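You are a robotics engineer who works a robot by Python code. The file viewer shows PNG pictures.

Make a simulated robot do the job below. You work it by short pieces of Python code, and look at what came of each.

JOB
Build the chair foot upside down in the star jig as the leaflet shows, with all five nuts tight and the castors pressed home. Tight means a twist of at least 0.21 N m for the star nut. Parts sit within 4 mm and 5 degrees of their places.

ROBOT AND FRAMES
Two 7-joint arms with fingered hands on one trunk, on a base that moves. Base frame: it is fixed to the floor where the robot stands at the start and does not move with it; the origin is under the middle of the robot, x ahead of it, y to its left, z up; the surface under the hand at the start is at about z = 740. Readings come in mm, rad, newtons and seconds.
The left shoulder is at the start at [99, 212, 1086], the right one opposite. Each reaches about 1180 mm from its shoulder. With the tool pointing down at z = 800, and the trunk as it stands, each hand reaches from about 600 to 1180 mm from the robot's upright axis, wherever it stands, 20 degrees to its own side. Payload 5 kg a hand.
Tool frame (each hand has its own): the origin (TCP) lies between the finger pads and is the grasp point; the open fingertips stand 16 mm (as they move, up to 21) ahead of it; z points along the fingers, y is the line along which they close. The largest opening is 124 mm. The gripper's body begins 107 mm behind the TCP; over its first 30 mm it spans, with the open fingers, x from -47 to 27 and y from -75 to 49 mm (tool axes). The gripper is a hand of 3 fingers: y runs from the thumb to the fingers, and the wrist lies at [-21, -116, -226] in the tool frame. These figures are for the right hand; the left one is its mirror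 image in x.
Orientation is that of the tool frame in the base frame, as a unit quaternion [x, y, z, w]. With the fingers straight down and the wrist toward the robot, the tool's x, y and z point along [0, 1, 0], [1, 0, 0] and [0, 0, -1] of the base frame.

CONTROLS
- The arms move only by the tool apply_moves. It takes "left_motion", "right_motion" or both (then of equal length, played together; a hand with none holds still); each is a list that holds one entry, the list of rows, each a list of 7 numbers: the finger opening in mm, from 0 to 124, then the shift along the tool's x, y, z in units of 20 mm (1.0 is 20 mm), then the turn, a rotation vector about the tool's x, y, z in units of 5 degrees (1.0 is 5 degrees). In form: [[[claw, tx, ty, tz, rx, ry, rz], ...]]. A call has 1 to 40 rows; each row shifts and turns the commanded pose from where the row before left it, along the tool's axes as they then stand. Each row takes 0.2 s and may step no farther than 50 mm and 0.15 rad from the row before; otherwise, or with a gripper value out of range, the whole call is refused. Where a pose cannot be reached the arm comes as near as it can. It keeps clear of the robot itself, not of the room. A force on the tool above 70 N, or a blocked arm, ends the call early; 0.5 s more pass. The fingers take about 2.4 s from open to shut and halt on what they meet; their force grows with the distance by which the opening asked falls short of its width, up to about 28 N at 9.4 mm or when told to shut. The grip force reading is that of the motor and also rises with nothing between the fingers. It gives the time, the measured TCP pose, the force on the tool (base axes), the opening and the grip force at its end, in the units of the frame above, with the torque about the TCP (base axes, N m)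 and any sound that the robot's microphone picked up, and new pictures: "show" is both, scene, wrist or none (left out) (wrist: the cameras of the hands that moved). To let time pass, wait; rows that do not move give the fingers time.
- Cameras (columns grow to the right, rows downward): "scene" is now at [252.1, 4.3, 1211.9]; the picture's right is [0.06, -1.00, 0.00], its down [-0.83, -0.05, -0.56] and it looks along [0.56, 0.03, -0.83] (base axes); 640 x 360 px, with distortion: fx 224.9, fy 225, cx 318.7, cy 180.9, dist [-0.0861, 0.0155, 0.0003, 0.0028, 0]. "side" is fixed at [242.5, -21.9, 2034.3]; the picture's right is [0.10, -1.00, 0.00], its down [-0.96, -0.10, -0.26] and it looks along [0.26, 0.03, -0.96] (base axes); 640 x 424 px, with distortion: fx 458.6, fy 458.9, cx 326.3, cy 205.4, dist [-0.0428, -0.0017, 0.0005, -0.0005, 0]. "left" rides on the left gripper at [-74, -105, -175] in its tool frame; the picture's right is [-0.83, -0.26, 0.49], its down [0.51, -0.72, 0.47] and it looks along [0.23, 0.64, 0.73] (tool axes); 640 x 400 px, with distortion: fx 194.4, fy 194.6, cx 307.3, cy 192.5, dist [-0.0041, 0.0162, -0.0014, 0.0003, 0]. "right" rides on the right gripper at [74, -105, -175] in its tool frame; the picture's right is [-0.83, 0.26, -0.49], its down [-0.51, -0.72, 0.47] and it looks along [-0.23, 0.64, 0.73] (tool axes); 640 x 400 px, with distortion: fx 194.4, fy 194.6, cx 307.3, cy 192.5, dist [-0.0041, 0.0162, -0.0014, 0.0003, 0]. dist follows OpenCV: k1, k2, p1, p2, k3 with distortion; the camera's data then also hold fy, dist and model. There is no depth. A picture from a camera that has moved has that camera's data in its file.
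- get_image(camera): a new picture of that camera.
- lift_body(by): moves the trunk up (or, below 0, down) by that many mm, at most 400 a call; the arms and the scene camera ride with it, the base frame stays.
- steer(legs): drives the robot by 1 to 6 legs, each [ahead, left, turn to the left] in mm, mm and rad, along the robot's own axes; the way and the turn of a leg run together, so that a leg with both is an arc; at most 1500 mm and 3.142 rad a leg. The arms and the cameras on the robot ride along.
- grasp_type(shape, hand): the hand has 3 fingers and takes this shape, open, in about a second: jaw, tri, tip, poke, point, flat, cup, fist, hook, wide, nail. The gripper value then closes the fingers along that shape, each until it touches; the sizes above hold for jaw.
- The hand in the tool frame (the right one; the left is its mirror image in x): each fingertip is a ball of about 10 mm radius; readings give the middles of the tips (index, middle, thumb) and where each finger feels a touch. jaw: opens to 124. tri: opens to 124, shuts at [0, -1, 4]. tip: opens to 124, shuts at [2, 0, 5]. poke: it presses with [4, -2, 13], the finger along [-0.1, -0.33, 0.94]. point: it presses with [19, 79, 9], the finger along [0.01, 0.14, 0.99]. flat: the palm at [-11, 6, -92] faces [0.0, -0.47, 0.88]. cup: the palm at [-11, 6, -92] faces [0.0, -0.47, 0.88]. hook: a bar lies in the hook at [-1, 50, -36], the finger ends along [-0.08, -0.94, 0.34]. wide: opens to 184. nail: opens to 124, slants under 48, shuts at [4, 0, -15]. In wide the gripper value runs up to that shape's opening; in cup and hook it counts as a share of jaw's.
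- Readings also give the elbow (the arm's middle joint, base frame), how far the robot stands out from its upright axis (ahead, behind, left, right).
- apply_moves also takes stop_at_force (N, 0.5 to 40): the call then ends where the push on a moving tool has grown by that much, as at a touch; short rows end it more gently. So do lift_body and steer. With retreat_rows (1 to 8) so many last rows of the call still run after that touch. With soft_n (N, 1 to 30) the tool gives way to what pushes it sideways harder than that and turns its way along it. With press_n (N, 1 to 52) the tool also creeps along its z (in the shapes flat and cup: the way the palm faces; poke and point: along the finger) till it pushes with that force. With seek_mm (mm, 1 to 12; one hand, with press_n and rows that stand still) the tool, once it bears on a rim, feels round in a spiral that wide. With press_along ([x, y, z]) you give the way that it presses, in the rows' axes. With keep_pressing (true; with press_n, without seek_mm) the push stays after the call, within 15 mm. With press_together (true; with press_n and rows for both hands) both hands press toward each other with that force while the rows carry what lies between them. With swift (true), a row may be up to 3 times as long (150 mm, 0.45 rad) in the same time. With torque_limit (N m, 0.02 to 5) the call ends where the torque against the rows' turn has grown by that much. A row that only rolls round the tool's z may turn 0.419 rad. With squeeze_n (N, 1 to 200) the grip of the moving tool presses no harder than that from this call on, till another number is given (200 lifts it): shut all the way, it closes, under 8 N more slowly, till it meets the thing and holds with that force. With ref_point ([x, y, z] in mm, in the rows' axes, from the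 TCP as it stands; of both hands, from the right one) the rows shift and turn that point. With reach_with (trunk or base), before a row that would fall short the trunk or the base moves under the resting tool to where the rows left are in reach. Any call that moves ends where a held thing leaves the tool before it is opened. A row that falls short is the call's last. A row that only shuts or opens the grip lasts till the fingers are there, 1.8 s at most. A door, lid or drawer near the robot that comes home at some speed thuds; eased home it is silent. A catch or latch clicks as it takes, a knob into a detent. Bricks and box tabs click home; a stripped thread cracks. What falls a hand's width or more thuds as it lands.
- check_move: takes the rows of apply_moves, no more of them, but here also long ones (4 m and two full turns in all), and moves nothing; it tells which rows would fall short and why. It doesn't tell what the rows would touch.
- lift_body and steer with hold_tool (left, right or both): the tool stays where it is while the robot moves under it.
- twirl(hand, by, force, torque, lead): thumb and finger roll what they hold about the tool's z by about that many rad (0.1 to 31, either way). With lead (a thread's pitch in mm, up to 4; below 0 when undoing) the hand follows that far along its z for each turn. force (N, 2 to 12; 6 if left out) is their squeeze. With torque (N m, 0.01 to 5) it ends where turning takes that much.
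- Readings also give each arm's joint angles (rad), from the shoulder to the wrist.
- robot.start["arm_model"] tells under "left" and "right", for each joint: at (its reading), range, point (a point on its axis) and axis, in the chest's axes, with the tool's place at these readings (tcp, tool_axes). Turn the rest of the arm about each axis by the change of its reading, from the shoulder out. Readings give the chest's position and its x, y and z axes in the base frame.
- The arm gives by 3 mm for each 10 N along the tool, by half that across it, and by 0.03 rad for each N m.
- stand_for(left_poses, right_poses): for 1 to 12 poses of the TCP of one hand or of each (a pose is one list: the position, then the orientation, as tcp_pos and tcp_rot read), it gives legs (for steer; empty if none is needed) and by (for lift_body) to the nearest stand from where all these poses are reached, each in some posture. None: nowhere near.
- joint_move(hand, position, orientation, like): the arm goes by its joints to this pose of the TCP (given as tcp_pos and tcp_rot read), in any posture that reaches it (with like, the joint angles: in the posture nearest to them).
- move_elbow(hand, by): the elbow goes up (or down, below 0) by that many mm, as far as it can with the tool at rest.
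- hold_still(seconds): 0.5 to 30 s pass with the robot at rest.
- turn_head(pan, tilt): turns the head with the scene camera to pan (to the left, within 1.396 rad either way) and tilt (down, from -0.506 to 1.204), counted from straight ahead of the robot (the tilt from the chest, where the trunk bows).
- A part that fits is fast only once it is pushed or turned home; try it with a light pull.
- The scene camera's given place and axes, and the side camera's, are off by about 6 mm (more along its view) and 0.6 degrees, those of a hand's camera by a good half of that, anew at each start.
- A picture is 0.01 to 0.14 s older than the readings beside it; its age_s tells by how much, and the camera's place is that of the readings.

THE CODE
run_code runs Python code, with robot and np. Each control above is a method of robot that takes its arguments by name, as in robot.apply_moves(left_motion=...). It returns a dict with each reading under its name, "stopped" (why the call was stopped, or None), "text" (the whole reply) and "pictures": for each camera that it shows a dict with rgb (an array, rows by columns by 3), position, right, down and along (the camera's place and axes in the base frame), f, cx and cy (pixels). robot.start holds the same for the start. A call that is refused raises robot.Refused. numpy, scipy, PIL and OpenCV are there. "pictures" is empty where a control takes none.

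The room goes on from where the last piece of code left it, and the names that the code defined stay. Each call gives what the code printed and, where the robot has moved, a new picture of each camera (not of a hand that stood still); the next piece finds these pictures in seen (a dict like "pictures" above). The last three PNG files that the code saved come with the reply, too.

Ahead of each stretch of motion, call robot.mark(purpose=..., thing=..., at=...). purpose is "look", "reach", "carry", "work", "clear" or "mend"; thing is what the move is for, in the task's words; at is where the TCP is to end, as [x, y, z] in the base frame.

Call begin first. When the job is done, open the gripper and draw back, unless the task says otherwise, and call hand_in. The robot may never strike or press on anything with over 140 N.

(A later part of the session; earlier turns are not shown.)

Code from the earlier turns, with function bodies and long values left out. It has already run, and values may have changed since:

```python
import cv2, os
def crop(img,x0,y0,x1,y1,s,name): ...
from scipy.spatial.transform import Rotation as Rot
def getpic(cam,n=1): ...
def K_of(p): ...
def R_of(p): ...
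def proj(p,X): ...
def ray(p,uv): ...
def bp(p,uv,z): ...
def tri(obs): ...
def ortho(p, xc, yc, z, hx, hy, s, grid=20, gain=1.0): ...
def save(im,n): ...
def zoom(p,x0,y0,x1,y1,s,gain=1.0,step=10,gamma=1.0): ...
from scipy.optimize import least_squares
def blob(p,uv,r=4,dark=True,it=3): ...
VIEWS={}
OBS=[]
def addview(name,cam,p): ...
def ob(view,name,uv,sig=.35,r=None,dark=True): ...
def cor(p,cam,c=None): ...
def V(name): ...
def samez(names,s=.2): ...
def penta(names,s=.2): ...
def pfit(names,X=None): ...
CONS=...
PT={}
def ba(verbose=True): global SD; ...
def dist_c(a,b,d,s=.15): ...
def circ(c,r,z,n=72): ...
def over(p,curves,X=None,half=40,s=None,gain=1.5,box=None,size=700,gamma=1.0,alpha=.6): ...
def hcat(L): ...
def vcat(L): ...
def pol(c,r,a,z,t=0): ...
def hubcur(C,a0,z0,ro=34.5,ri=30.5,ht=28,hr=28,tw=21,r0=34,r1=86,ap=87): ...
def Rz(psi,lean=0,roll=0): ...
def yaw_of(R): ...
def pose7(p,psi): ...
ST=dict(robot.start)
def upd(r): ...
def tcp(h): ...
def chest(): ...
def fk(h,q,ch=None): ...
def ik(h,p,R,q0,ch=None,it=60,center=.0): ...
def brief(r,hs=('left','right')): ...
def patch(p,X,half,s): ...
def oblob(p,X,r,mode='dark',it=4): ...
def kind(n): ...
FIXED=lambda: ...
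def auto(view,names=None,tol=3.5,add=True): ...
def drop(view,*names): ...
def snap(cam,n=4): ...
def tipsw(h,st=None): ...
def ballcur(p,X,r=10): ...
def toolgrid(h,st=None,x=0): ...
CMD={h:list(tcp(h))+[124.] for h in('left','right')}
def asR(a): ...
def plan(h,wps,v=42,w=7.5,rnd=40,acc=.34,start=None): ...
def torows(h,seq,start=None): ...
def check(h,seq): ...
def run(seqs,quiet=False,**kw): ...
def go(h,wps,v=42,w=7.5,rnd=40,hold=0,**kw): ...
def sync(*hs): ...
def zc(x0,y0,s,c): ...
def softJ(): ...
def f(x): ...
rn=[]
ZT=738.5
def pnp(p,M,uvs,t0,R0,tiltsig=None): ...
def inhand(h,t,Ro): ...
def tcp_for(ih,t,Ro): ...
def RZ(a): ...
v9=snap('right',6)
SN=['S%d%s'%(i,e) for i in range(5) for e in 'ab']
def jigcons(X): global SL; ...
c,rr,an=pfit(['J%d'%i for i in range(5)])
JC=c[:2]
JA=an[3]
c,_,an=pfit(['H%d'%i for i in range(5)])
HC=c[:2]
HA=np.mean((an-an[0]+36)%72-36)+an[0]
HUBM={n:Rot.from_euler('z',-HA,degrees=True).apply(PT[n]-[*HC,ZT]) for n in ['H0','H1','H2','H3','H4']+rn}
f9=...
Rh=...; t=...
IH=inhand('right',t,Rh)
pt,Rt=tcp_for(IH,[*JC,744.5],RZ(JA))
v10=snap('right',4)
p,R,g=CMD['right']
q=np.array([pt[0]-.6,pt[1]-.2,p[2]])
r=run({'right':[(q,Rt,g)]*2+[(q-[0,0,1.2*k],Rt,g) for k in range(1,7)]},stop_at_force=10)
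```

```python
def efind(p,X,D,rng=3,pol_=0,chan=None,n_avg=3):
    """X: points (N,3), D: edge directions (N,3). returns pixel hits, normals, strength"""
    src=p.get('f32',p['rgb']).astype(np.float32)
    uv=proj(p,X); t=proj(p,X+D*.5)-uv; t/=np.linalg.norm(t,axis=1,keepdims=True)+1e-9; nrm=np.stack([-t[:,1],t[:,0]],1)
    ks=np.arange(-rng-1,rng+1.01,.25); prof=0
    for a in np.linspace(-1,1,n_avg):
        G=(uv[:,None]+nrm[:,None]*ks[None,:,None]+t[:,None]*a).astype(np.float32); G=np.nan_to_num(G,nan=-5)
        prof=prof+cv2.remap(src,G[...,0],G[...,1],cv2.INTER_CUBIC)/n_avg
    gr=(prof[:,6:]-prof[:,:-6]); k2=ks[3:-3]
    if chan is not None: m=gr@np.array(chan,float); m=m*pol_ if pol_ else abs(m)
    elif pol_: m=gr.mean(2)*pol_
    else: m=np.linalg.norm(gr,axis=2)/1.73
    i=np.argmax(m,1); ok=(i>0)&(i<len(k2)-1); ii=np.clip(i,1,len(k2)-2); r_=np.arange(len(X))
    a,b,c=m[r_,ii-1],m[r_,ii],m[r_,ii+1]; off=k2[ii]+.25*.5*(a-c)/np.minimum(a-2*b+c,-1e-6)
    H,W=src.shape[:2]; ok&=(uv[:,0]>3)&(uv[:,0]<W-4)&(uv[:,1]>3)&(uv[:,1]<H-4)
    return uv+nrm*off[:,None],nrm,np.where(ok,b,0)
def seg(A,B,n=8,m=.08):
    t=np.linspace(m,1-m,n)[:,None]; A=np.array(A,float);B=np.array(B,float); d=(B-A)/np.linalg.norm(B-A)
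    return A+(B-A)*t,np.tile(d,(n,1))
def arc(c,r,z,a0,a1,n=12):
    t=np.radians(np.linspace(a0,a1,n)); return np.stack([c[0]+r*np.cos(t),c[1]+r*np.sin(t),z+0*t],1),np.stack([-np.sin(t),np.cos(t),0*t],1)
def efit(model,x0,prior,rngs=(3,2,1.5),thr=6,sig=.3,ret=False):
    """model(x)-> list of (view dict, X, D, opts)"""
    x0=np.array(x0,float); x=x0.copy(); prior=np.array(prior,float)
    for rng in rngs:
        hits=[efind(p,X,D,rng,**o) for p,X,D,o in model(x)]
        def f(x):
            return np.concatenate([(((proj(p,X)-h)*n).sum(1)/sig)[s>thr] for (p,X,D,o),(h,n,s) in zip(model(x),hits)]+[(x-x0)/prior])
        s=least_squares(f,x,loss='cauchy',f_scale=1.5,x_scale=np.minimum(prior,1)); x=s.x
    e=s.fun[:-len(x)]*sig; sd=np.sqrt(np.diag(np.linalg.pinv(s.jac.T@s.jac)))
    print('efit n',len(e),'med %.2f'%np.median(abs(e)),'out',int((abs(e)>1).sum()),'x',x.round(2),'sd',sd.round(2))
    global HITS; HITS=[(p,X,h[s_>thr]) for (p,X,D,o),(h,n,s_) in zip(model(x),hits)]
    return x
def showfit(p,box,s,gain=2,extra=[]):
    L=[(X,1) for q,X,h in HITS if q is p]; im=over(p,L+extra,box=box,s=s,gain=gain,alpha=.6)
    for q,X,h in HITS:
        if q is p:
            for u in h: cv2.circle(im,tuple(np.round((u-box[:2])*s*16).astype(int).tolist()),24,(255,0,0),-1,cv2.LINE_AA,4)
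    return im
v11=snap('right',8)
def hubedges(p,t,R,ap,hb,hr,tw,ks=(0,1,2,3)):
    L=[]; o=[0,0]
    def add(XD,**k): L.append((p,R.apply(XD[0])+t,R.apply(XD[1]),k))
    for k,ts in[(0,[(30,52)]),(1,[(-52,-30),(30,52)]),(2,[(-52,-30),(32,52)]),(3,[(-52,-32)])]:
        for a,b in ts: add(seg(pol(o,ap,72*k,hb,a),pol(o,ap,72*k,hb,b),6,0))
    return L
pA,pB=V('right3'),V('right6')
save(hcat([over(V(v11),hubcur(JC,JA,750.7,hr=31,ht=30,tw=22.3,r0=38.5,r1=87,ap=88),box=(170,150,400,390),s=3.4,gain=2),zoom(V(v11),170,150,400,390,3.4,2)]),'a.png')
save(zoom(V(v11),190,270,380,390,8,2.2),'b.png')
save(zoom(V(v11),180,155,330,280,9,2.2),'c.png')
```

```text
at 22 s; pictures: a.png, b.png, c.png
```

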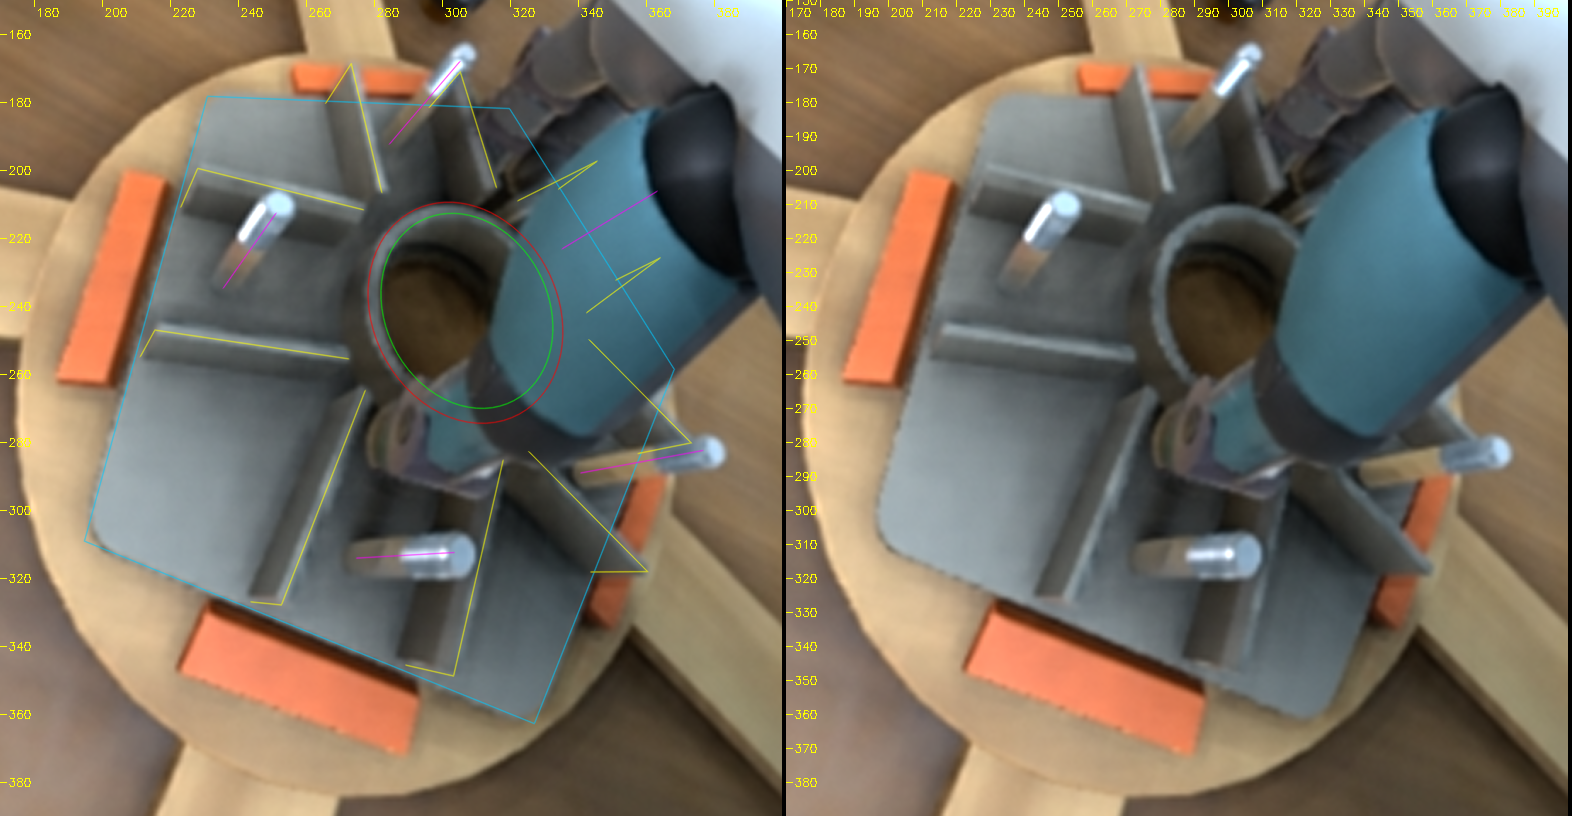

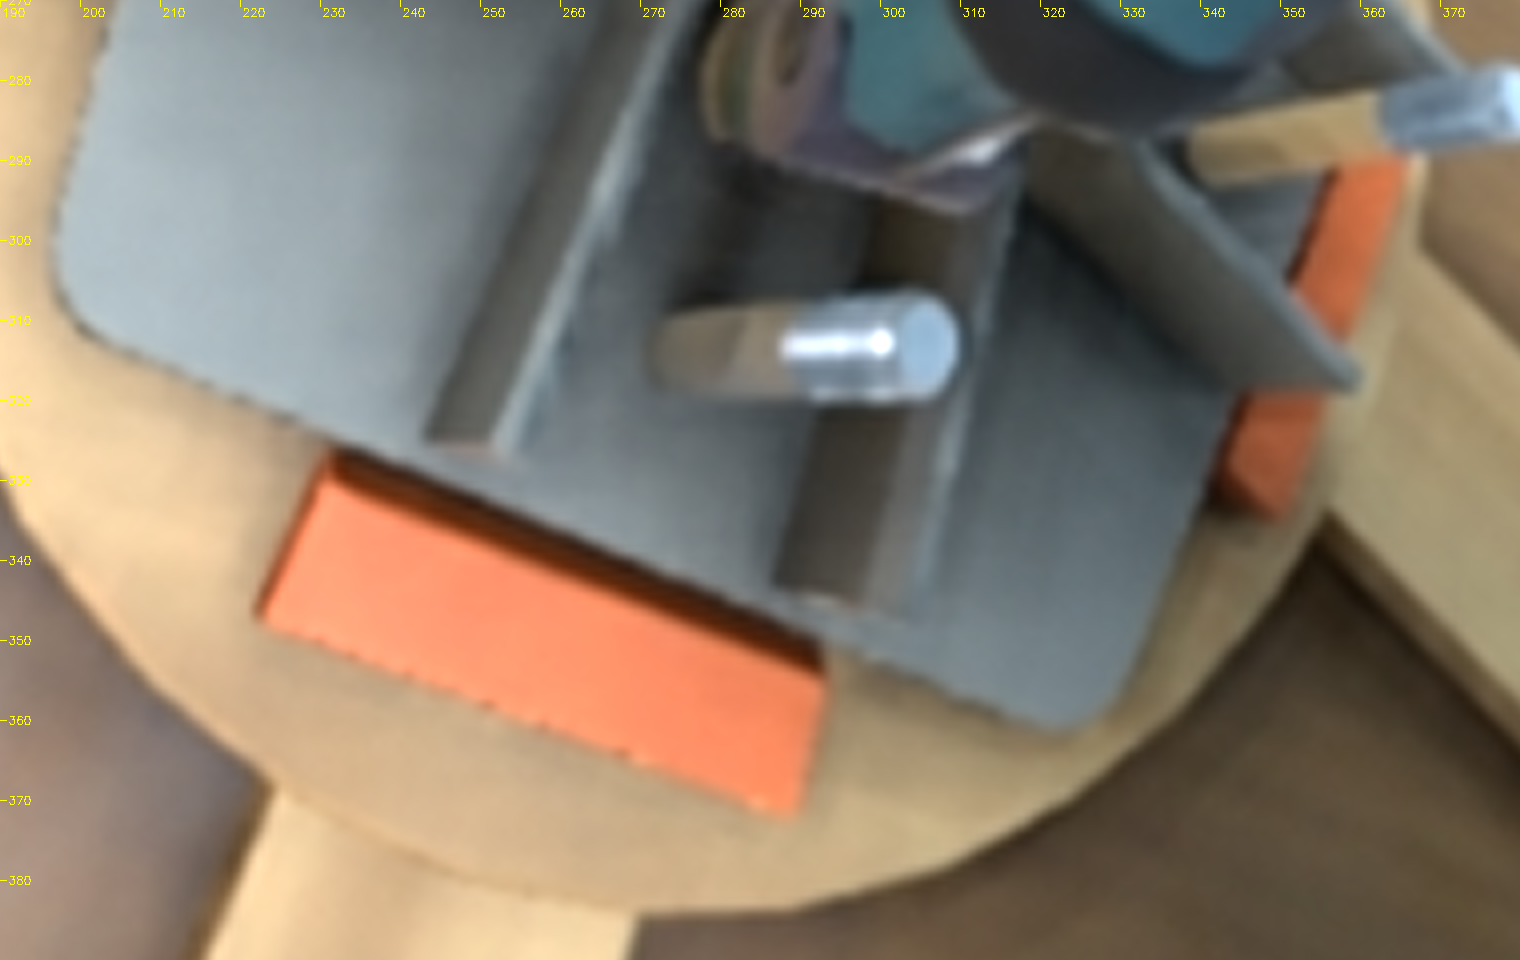

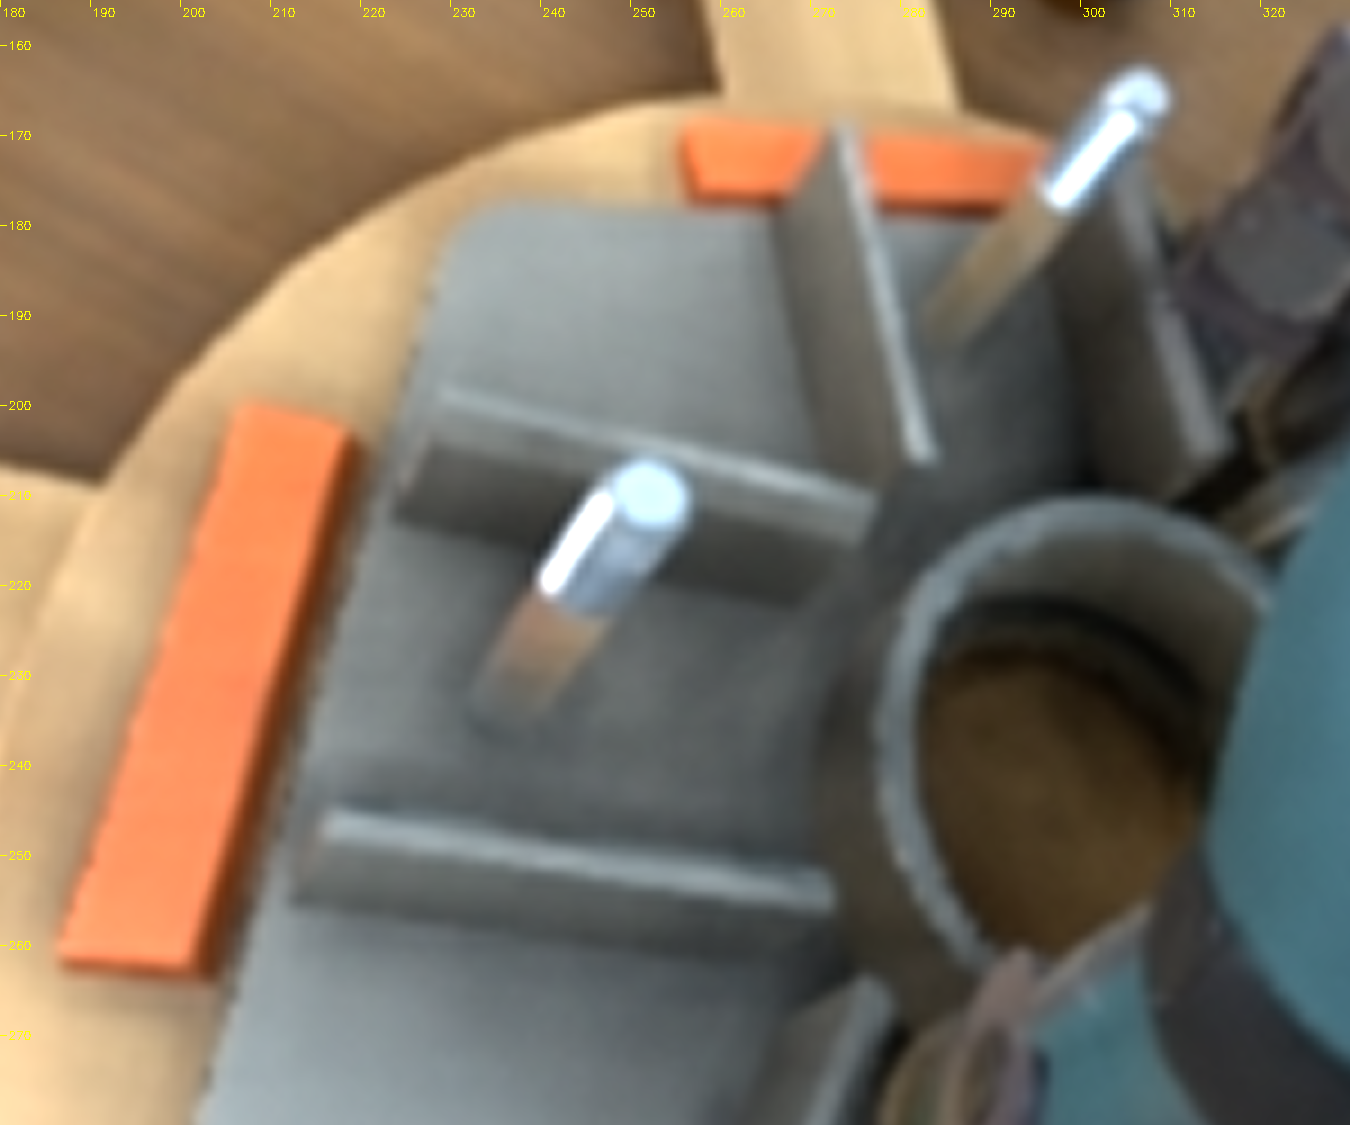

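```python
sync('right'); p,R,g=CMD['right']
robot.mark(purpose='clear',thing='hub',at=(p+[0,0,85]).tolist())
r=run({'right':[(p,R,100),(p+[0,0,.5],R,100)]},quiet=True); print(ST['right_finger_gap'],ST['right_wrist_force'],ST['right_fingertips'])
r=go('right',[(p+[0,0,25],None,None,12),(p+[0,0,85],None,None,30)],rnd=0)
v12=snap('right',6)
save(vcat([auto(v12,['J0','J1','J3','J4','NA','NB'])]),'a.png')
save(zoom(V(v12),150,170,350,380,6.5,2.0),'b.png')
```

```text
104.1 [-1.2, 0.8, 2.3] [[8.5, 56.5, 6.0], [-15.7, 61.6, 4.6], [0.6, -59.4, 4.5]]
t 25.0 stopped None
right [638.9  -6.3 860.3] yaw 9.98 tilt [-0.18  0.15] F [-0.2, 0.4, -0.2] T [0.03, -0.03, -0.02] gap 100.9 gf 0.1
   q [1.037, 0.513, -0.944, 2.059, 0.347, -1.536, 0.888] elb [332.6, -418.3, 949.1] tips [[9.7, 60.0, 5.2], [-15.3, 59.7, 5.1], [0.3, -60.3, 3.9]]
   err [-0.9 -1.2 -1.4] [ 0.12  0.5  -0.16]
    ["right joints allow a turn about the tool's z of: [0.698, -4.014]"]
at 25 s; pictures: scene, right, side, a.png, b.png
```

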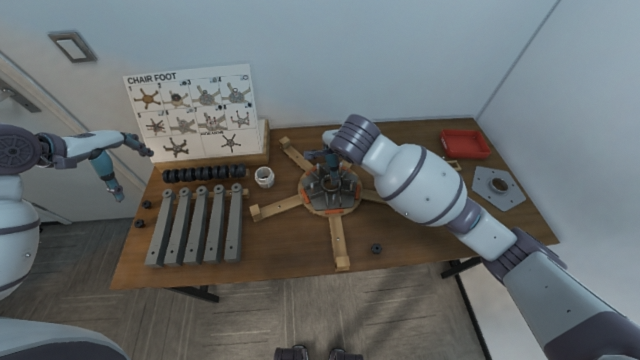

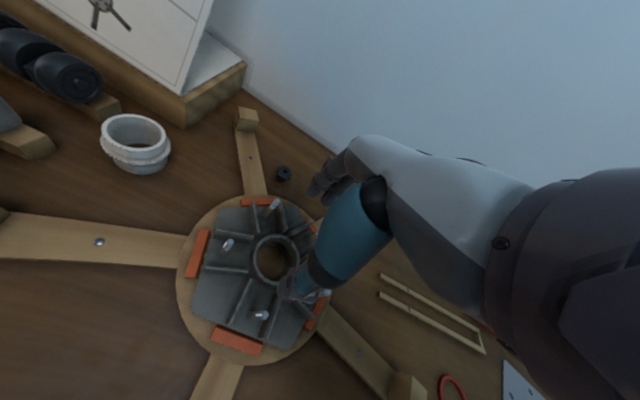

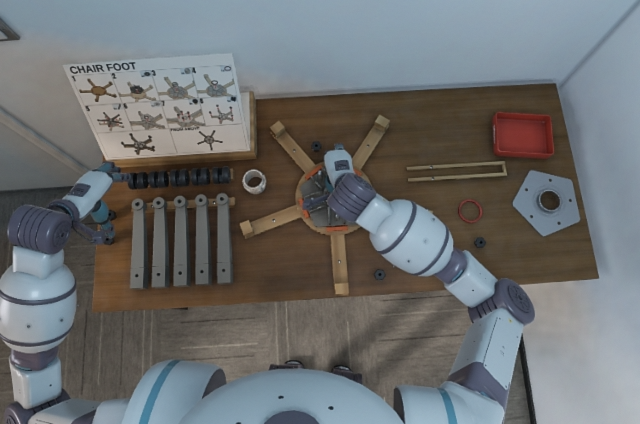

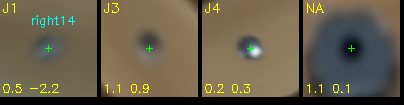

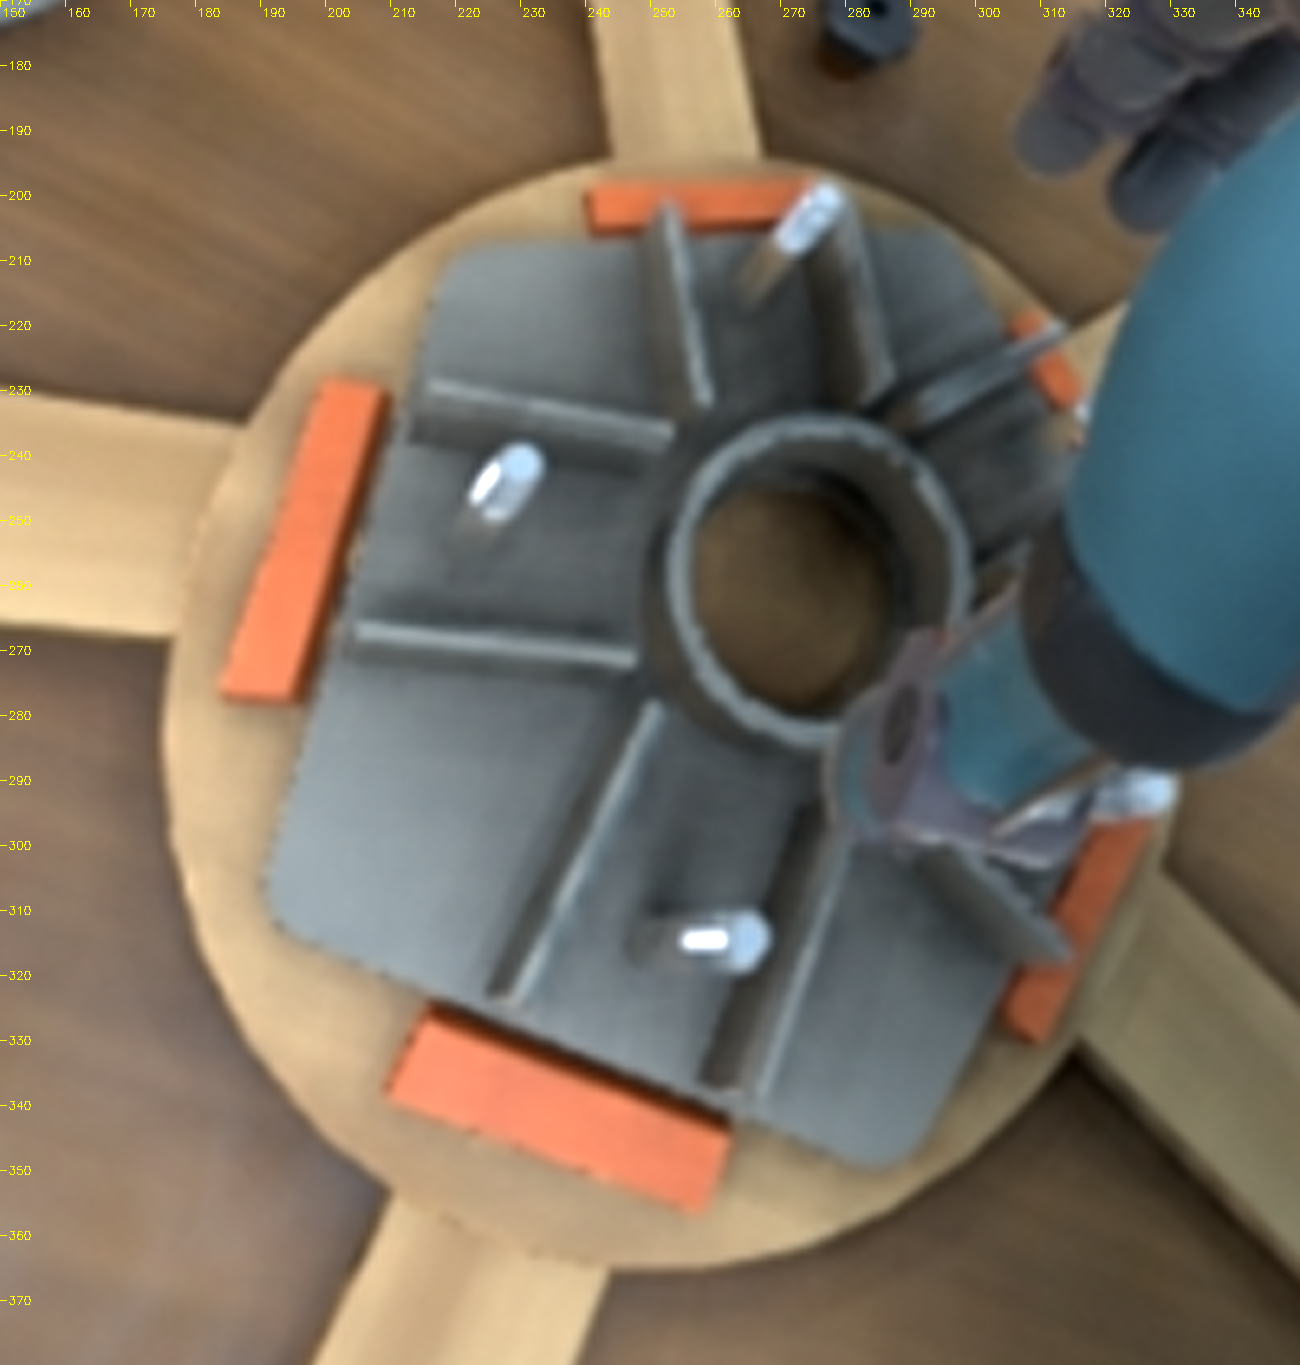

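```python
for n,c in dict(G3=(825,198),G4=(523,465),G0=(747,939),G1=(1155,793),S4a=(322,380),S4b=(220,694),S0a=(386,1091),S0b=(708,1217),S1a=(1043,1046),S3b=(585,187)).items():
    ob(v12,n,zc(150,170,6.5,c),.3 if n[0]=='G' else .5)
for i in range(5): PT['G%d'%i]=pol(JC,70,JA+72*(i-3),814)
ob(v12,'G2',proj(V(v12),PT['G2']),20)
CONS['G']=penta(['G%d'%i for i in range(5)],.1)
def side_len(X,k): return np.mean([np.linalg.norm((X[k+'%d'%i]-X[k+'%d'%((i+1)%5)])[:2]) for i in range(5)])
CONS['G70']=lambda X:[(side_len(X,k)-70*2*np.sin(np.pi/5))/.08 for k in 'GHP']+[(np.linalg.norm(X['Ls0']-X['Ls4'])-240)/.2]
for vv in (v10,v11): auto(vv,['J3','J4','NA'])
for i,o in enumerate(OBS):
    if o[1]=='J1' and o[0].startswith('right') and o[0]!='right0': OBS[i]=(o[0],o[1],o[2],.8)
ba()
for k in 'JGHP': print(k,pfit([k+str(i) for i in range(5)]))
print(PT['Ls0'],PT['S0a'],PT['NA'])
SC=np.array([646.5,230.3])
save(hcat([over(V(vv),[],[*SC,768],52,gain=1.3,size=520) for vv in[v9,v10,v12]]),'a.png')
# leaflet rectified
def leaf(p,corners,W=1500,H=1100):
    d=ray(p,corners); R=R_of(p); c=d@R.T; c=(c[:,:2]/c[:,2:]).astype(np.float32)
    Hm=cv2.getPerspectiveTransform(np.float32([[0,0],[W,0],[W,H],[0,H]]),c)
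    U,Vv=np.meshgrid(np.arange(W),np.arange(H)); q=np.stack([U,Vv,np.ones_like(U)],-1)@Hm.T; q=q/q[...,2:]
    uv=proj(p,p['position']+q@R*100).astype(np.float32)
    return cv2.remap(p['f32'],uv[...,0],uv[...,1],cv2.INTER_LANCZOS4)
a=leaf(V('scene0'),[(43,3.7),(222.5,-7),(241.5,118),(98.3,132.3)]); save(np.clip((a-30)*1.7,0,255).astype(np.uint8),'b.png')
```

```text
scene0 rms 0.36 [-0.1  0.  -0.1] [ 0.  -0.1 -0.2] []
side0 rms 0.17 [-0.  0.  0.] [-0. -0. -0.] []
left0 rms 0.25 [ 0. -0. -0.] [-0.1  0.  -0. ] [('S4b', [1.0, -0.1])]
right0 rms 0.41 [ 0.1  0.  -0.2] [ 0.2 -0.4 -0.8] [('S4a', [1.2, -0.6]), ('S1a', [1.1, 0.2])]
scene1 rms 0.09 [ 0.  0. -0.] [-0.1  0.1  0.1] []
side2 rms 0.14 [ 0. -0. -0.] [0. 0. 0.] []
right3 rms 0.21 [-0.  -0.2  0.1] [-0.2  0.7  0.2] []
side4 rms 0.16 [-0. -0. -0.] [ 0. -0. -0.] []
scene5 rms 0.15 [ 0.  -0.   0.1] [ 0.1 -0.  -0.1] []
right6 rms 0.17 [ 0.4  0.3 -0.6] [-0.2  0.5 -0.7] []
right8 rms 0.15 [-0.3 -0.1  0.3] [ 0.6 -0.9  0.4] []
right9 rms 0.41 [-0.3 -0.3 -0.4] [ 0.1 -0.5  0.4] []
side10 rms 0.14 [ 0.  0. -0.] [-0.  0. -0.] []
scene11 rms 0.10 [ 0. -0.  0.] [0.  0.  0.1] []
right14 rms 0.46 [-0.4  0.1  0.1] [-0.2 -0.4  0.3] []
right12 rms 0.10 [ 0.1 -0.2  0.1] [0.3 0.2 0.1] []
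right13 rms 0.15 [0.5 0.4 0.4] [-0.5  0.9 -0.1] []
scene [-0.9  1.   5.5] [ 0.36 -0.22 -0.5 ] sd [1.  1.2 1.5] [0.1  0.07 0.07]
side [ 0.7 -1.7 -2.1] [ 0.18 -0.04 -0.07] sd [1.9 2.9 1.4] [0.13 0.08 0.08]
left [ 0.9 -0.7 -0.4] [-0.17  0.01 -0.09] sd [0.9 0.8 1.9] [0.11 0.13 0.08]
right [-1.1  1.5 -4. ] [ 0.1   0.01 -0.14] sd [0.7 0.7 1.6] [0.09 0.08 0.08]
J (array([627.41,  -6.82, 748.45]), np.float64(190.39), array([-170.49,  -98.5 ,  -26.5 ,   45.51,  117.53]))
G (array([627.18,  -8.29, 815.59]), np.float64(70.0), array([-171.1 ,  -99.14,  -27.12,   44.9 ,  116.88]))
H (array([ 877.82, -314.09,  803.25]), np.float64(70.02), array([  11.88,  -60.3 , -132.39,  155.81,   83.53]))
P (array([ 678.41, -637.13,  741.86]), np.float64(70.01), array([  -8.54,  -80.54, -152.53,  135.46,   63.44]))
[379.17660146 276.70685886 777.84375871] [521.19806302   5.86125752 755.4147087 ] [776.31181356  63.17685262 765.87266564]
at 25 s; pictures: a.png, b.png
```

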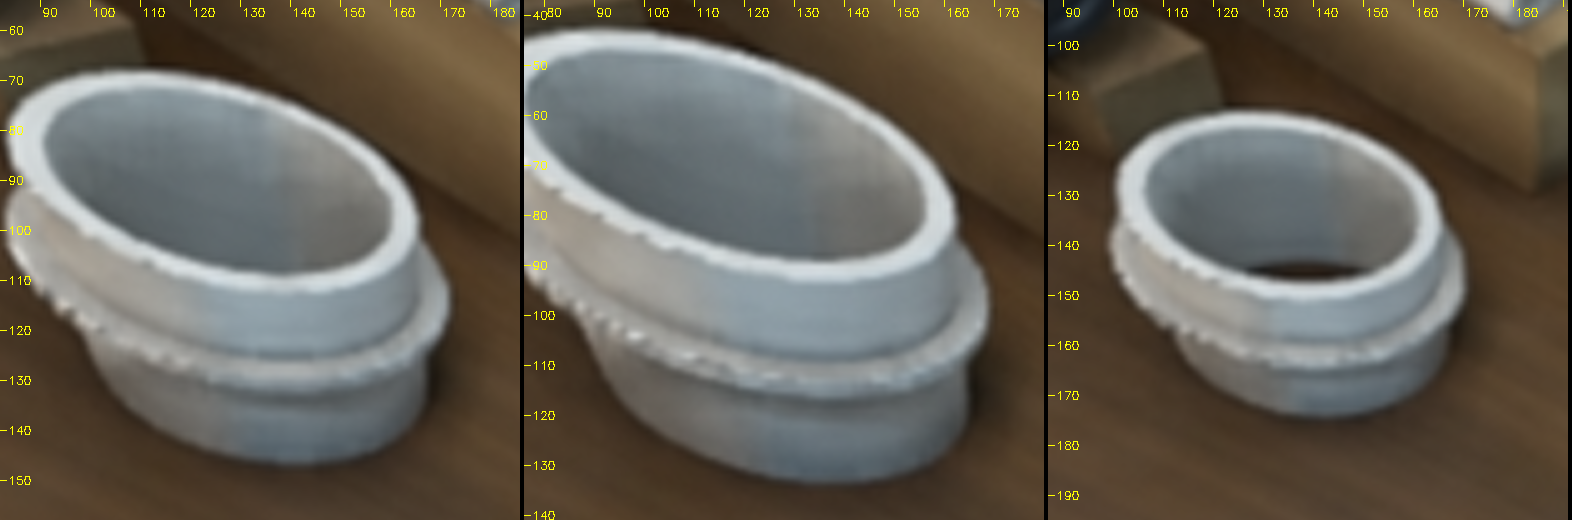

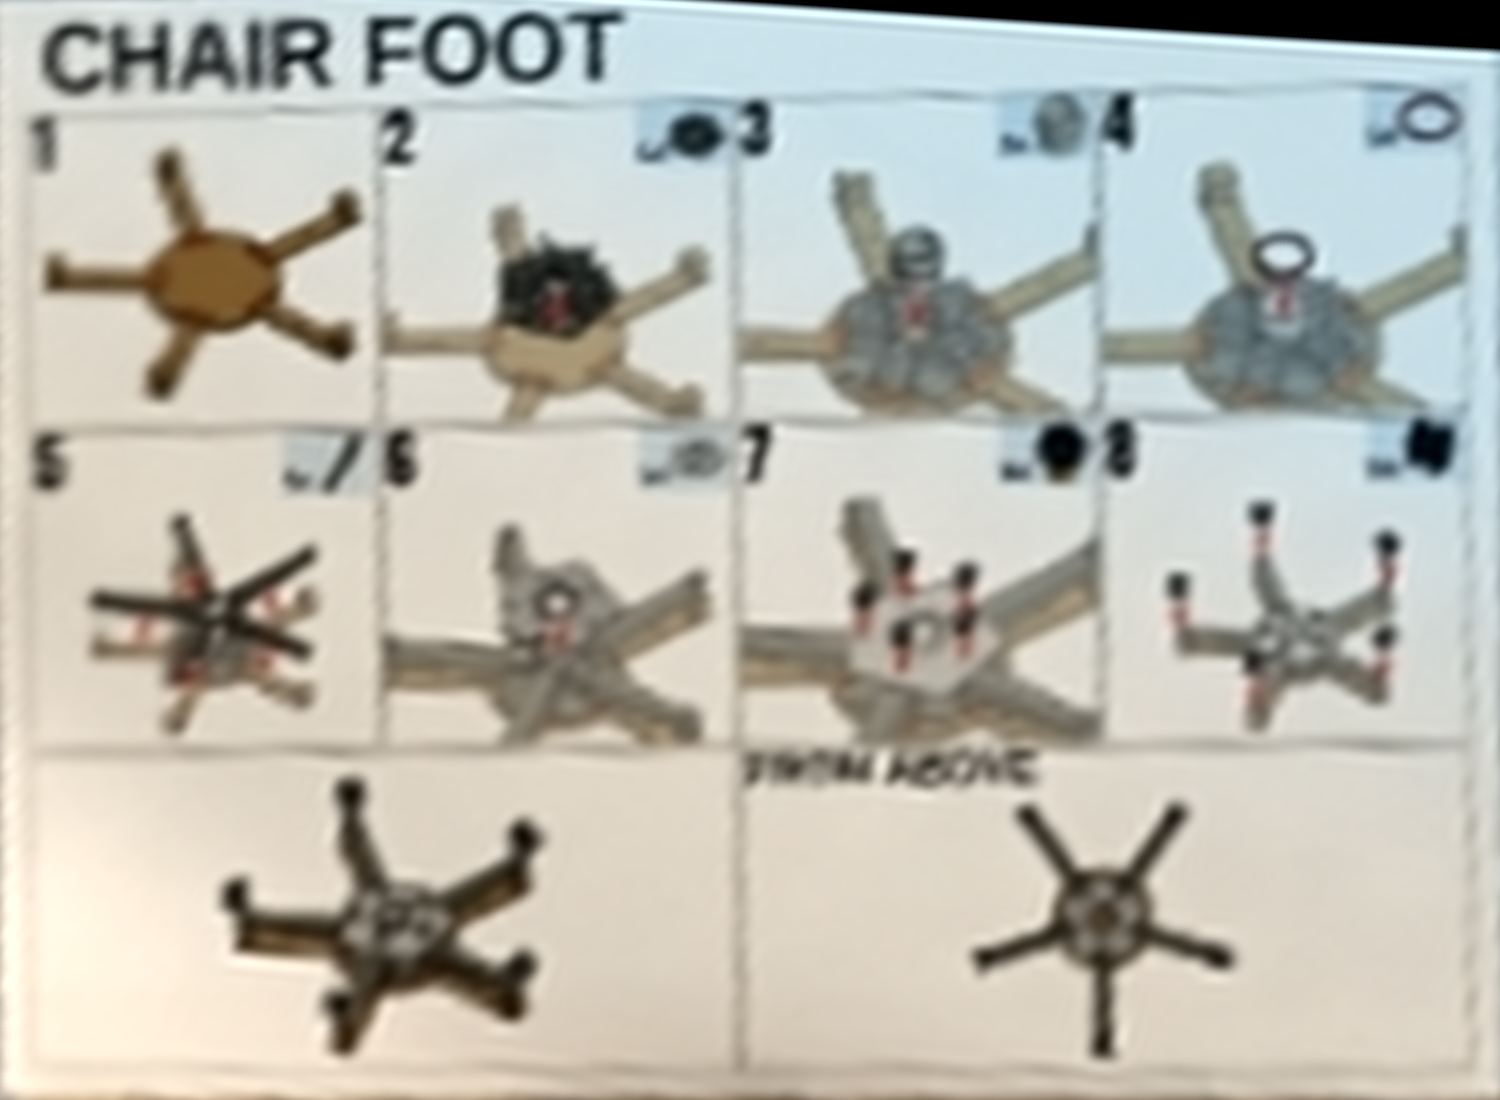

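```python
vw=[V(x) for x in[v9,v10,v12,'left0','scene0']]
def az(p,c): d=p['position'][:2]-c[:2]; return np.degrees(np.arctan2(d[1],d[0]))
def m_sl(x):
    L=[]
    for p in vw:
        a=az(p,x[:2])
        L+=[(p,*arc(x,x[3],x[2],a+110,a+250,14),{}),(p,*arc(x,x[4],x[2],a-70,a+70,14),{}),(p,*arc(x,x[4],x[2],a+120,a+240,10),{}),(p,*arc(x,x[5],738.3,a-60,a+60,10),{})]
    return L
x=efit(m_sl,[646,230,789,29,24.5,28],[5,5,5,3,3,3],(2.5,1.5,1.2)); SLV=x
ex=[(circ(x,34,771),2),(circ(x,34,768),3)]
save(vcat([hcat([showfit(vw[0],(80,60,180,155),5,1.3,ex),showfit(vw[2],(90,100,190,185),5,1.3,ex),showfit(vw[3],(425,110,485,165),8,1.3,ex)])]),'a.png')
vr=[V(x) for x in['side4','side10','scene0','scene11','right0',v12]]
def m_ring(x):
    L=[]
    for p in vr[:4]:
        L+=[(p,*arc(x,x[3],x[2],0,350,36),dict(chan=(1,-1.3,0),pol_=0)),]
    return L
save(hcat([over(p,[circ([624,-406.5],36,741.3),circ([624,-406.5],30,741.3)],[624,-406.5,741],h,gain=1.8,size=390) for p,h in zip([vr[1],vr[2],vr[4],vr[5]],[18,20,30,30])]),'b.png')
```

```text
efit n 218 med 0.28 out 4 x [645.19 230.92 789.26  29.37  24.73  29.31] sd [0.11 0.1  0.12 0.1  0.08 0.14]
at 25 s; pictures: a.png, b.png
```

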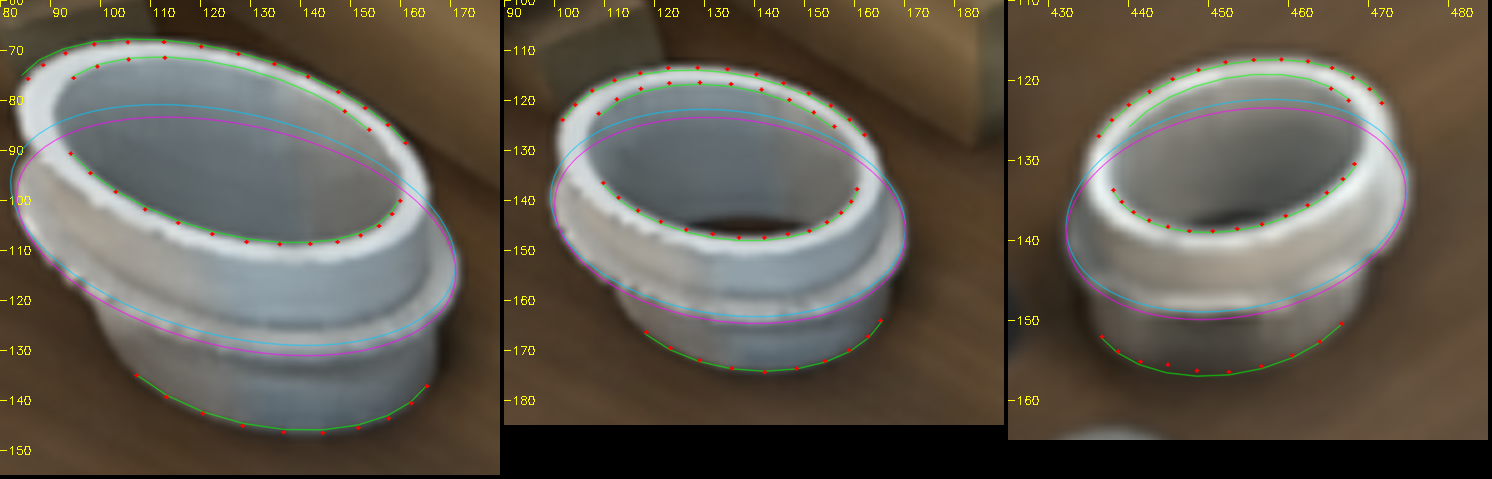

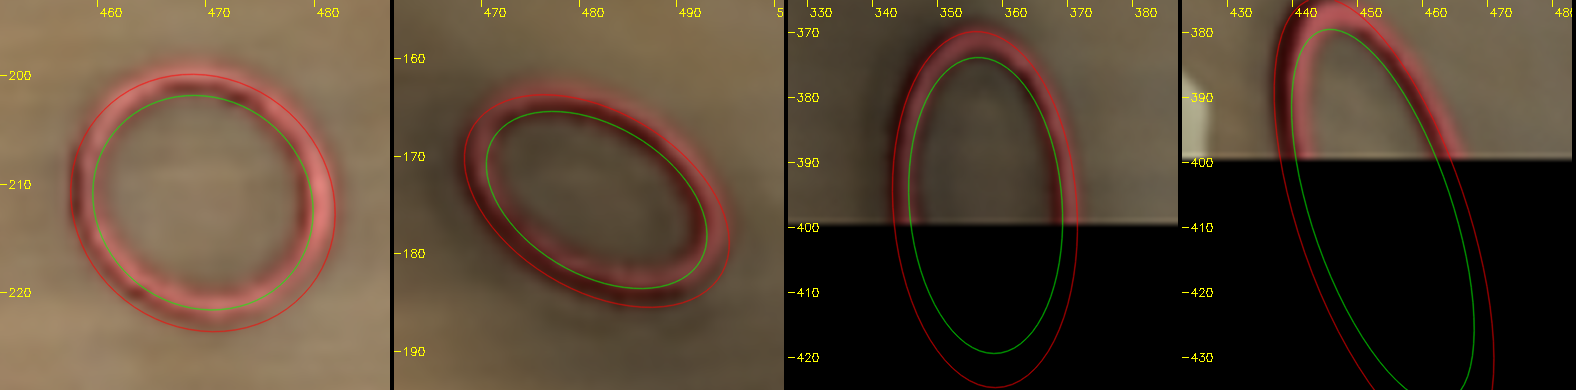

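```python
def tcp(h):
    return np.array(ST[h+'_tcp_pos'],float),Rot.from_quat(ST[h+'_tcp_rot'])
def stretch(h,wps,K,**kw):
    for f in np.arange(1,.1,-.02):
        s=plan(h,wps,v=kw.get('v',42)*f,w=kw.get('w',7.5)*f,rnd=kw.get('rnd',40))
        if len(s)>=K: return s
    return s
sync('left','right')
SC=SLV[:2]; RC=np.array([625,-406.])
sr=plan('right',[([*RC+[0,40],860],20,86),([*RC,805],20,86)],rnd=50)
sl=stretch('left',[([*SC+[-15,20],900],-27,78),([*SC,845],-27,78)],len(sr),rnd=50)
print(len(sr),len(sl)); print(check('right',sr)); print(check('left',sl))
robot.mark(purpose='reach',thing='sleeve',at=[*SC.tolist(),788])
r=run({'left':sl,'right':sr})
vl=snap('left',6); vr_=snap('right',6); vs=snap('side',4); vc=snap('scene',4)
save(vcat([auto(x) for x in[vl,vr_,vs,vc]]),'a.png'); softJ(); print(vl,vr_,vs,vc)
```

```text
13 13
every row is in reach
right fingertips at the last pose, as now bent (base frame): [[679.0, -376.0, 800.0], [687.0, -399.0, 800.0], [568.0, -426.0, 801.0]]
every row is in reach
left fingertips at the last pose, as now bent (base frame): [[704.0, 191.0, 840.0], [716.0, 213.0, 839.0], [581.0, 264.0, 842.0]]
t 28.1 stopped None
left [645.8 232.8 844. ] yaw -26.91 tilt [ 0.06 -0.1 ] F [-0.1, -0.1, -0.2] T [0.01, -0.02, 0.01] gap 79.2 gf 0.0
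   q [0.628, 0.661, -0.288, 2.035, 0.721, -1.325, 0.068] elb [179.6, 494.4, 919.8] tips [[-7.8, 47.4, 5.3], [15.1, 48.8, 4.7], [-0.4, -49.9, 4.1]]
right [ 626.7 -407.6  804.8] yaw 20.04 tilt [0.07 0.09] F [0.1, 0.0, 0.4] T [-0.02, -0.01, 0.0] gap 87.3 gf 0.1
   q [0.754, 1.269, -0.73, 1.915, 0.995, -0.717, 0.297] elb [141.5, -662.7, 1137.2] tips [[8.0, 52.8, 5.5], [-14.8, 53.1, 4.7], [-0.3, -53.8, 4.2]]
   err [ 0.61  1.88 -1.  ] [-0.1  -0.06  0.09]
   err [ 1.7 -1.6 -0.2] [ 0.09 -0.07  0.04]
    ["left joints allow a turn about the tool's z of: [3.491, -2.269]", "right joints allow a turn about the tool's z of: [1.745, -3.316]"]
left15 right16 side17 scene18
at 28 s; pictures: scene, right, left, side, a.png
```

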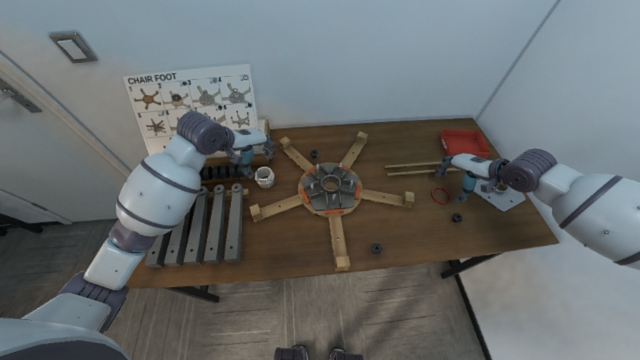

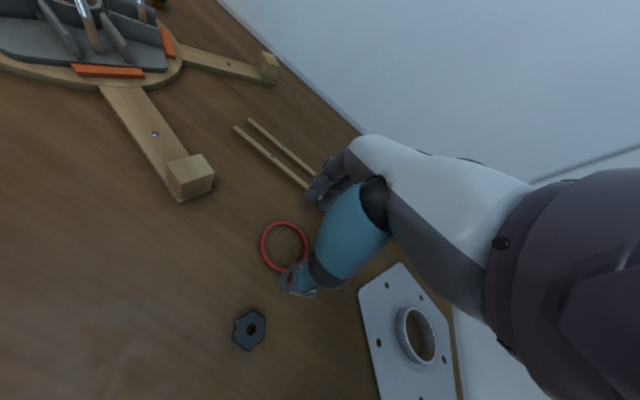

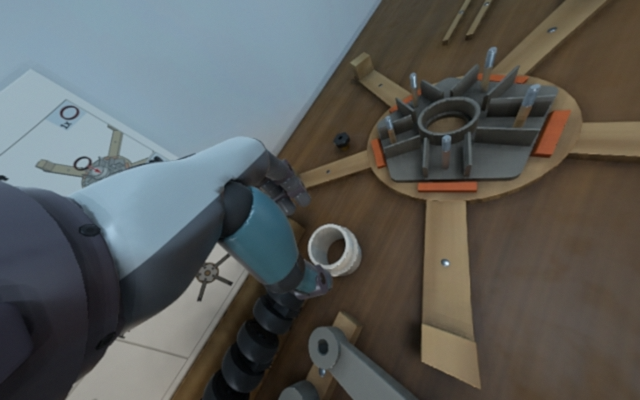

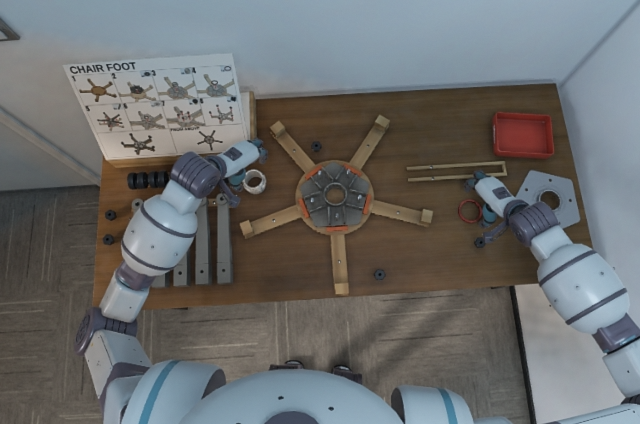

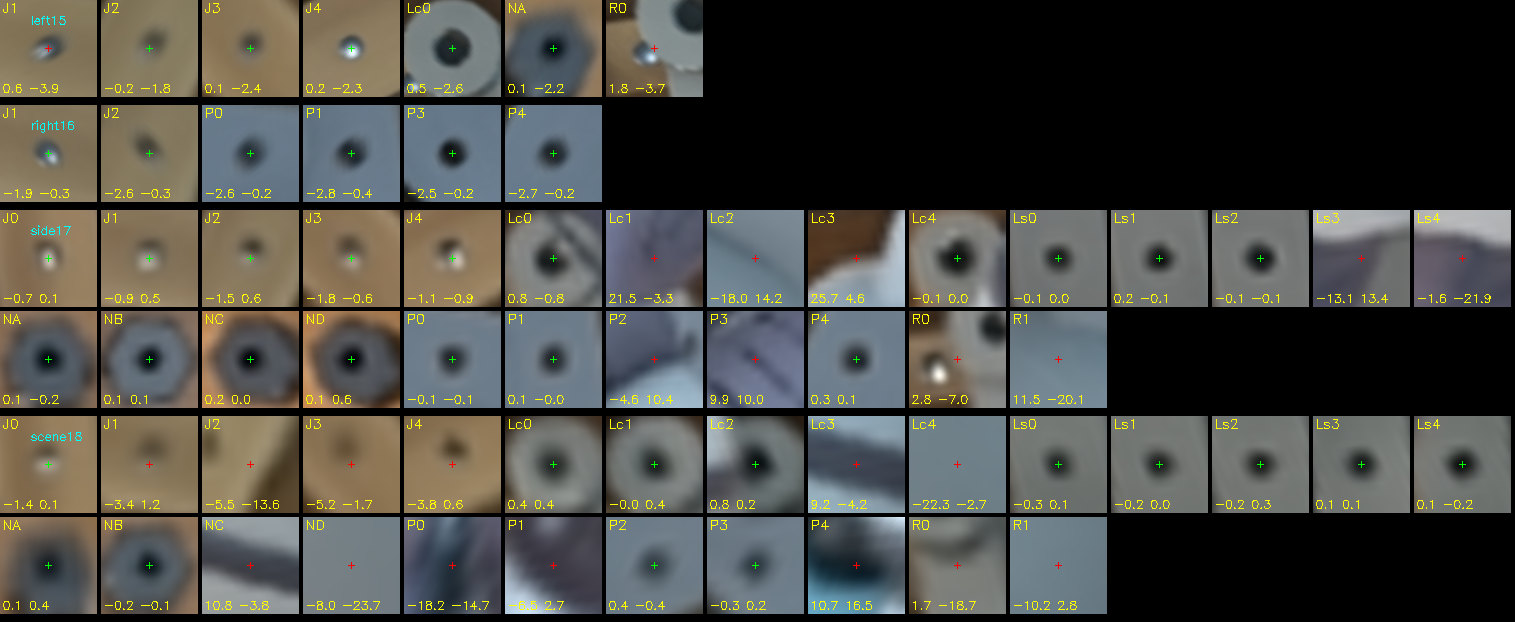

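```python
drop(vs,'Lc0'); drop(vc,'Lc2')
save(zoom(V(vl),350,30,600,210,6.2,1.8),'a.png')
save(zoom(V(vr_),0,0,300,210,5,1.8),'b.png')
save(hcat([zoom(V(vr_),220,205,330,360,6,1.8),zoom(V(vr_),340,250,480,400,6,1.5)]),'c.png')
for x in[vl,vr_]:
    p=VIEWS[x][1]; h=VIEWS[x][0]; P_,R_=tcp(h); print(R_.inv().apply(p['position']-P_),R_.inv().apply(R_of(p)).round(4).tolist())
```

```text
[ -74.87864952 -104.43478129 -175.20004082] [[-0.8295, -0.2609, 0.4938], [0.5076, -0.7209, 0.4718], [0.2329, 0.642, 0.7305]]
[  72.14966935 -107.05466109 -175.19310703] [[-0.83, 0.2612, -0.4928], [-0.5068, -0.7221, 0.4709], [-0.2328, 0.6406, 0.7317]]
at 28 s; pictures: a.png, b.png, c.png
```

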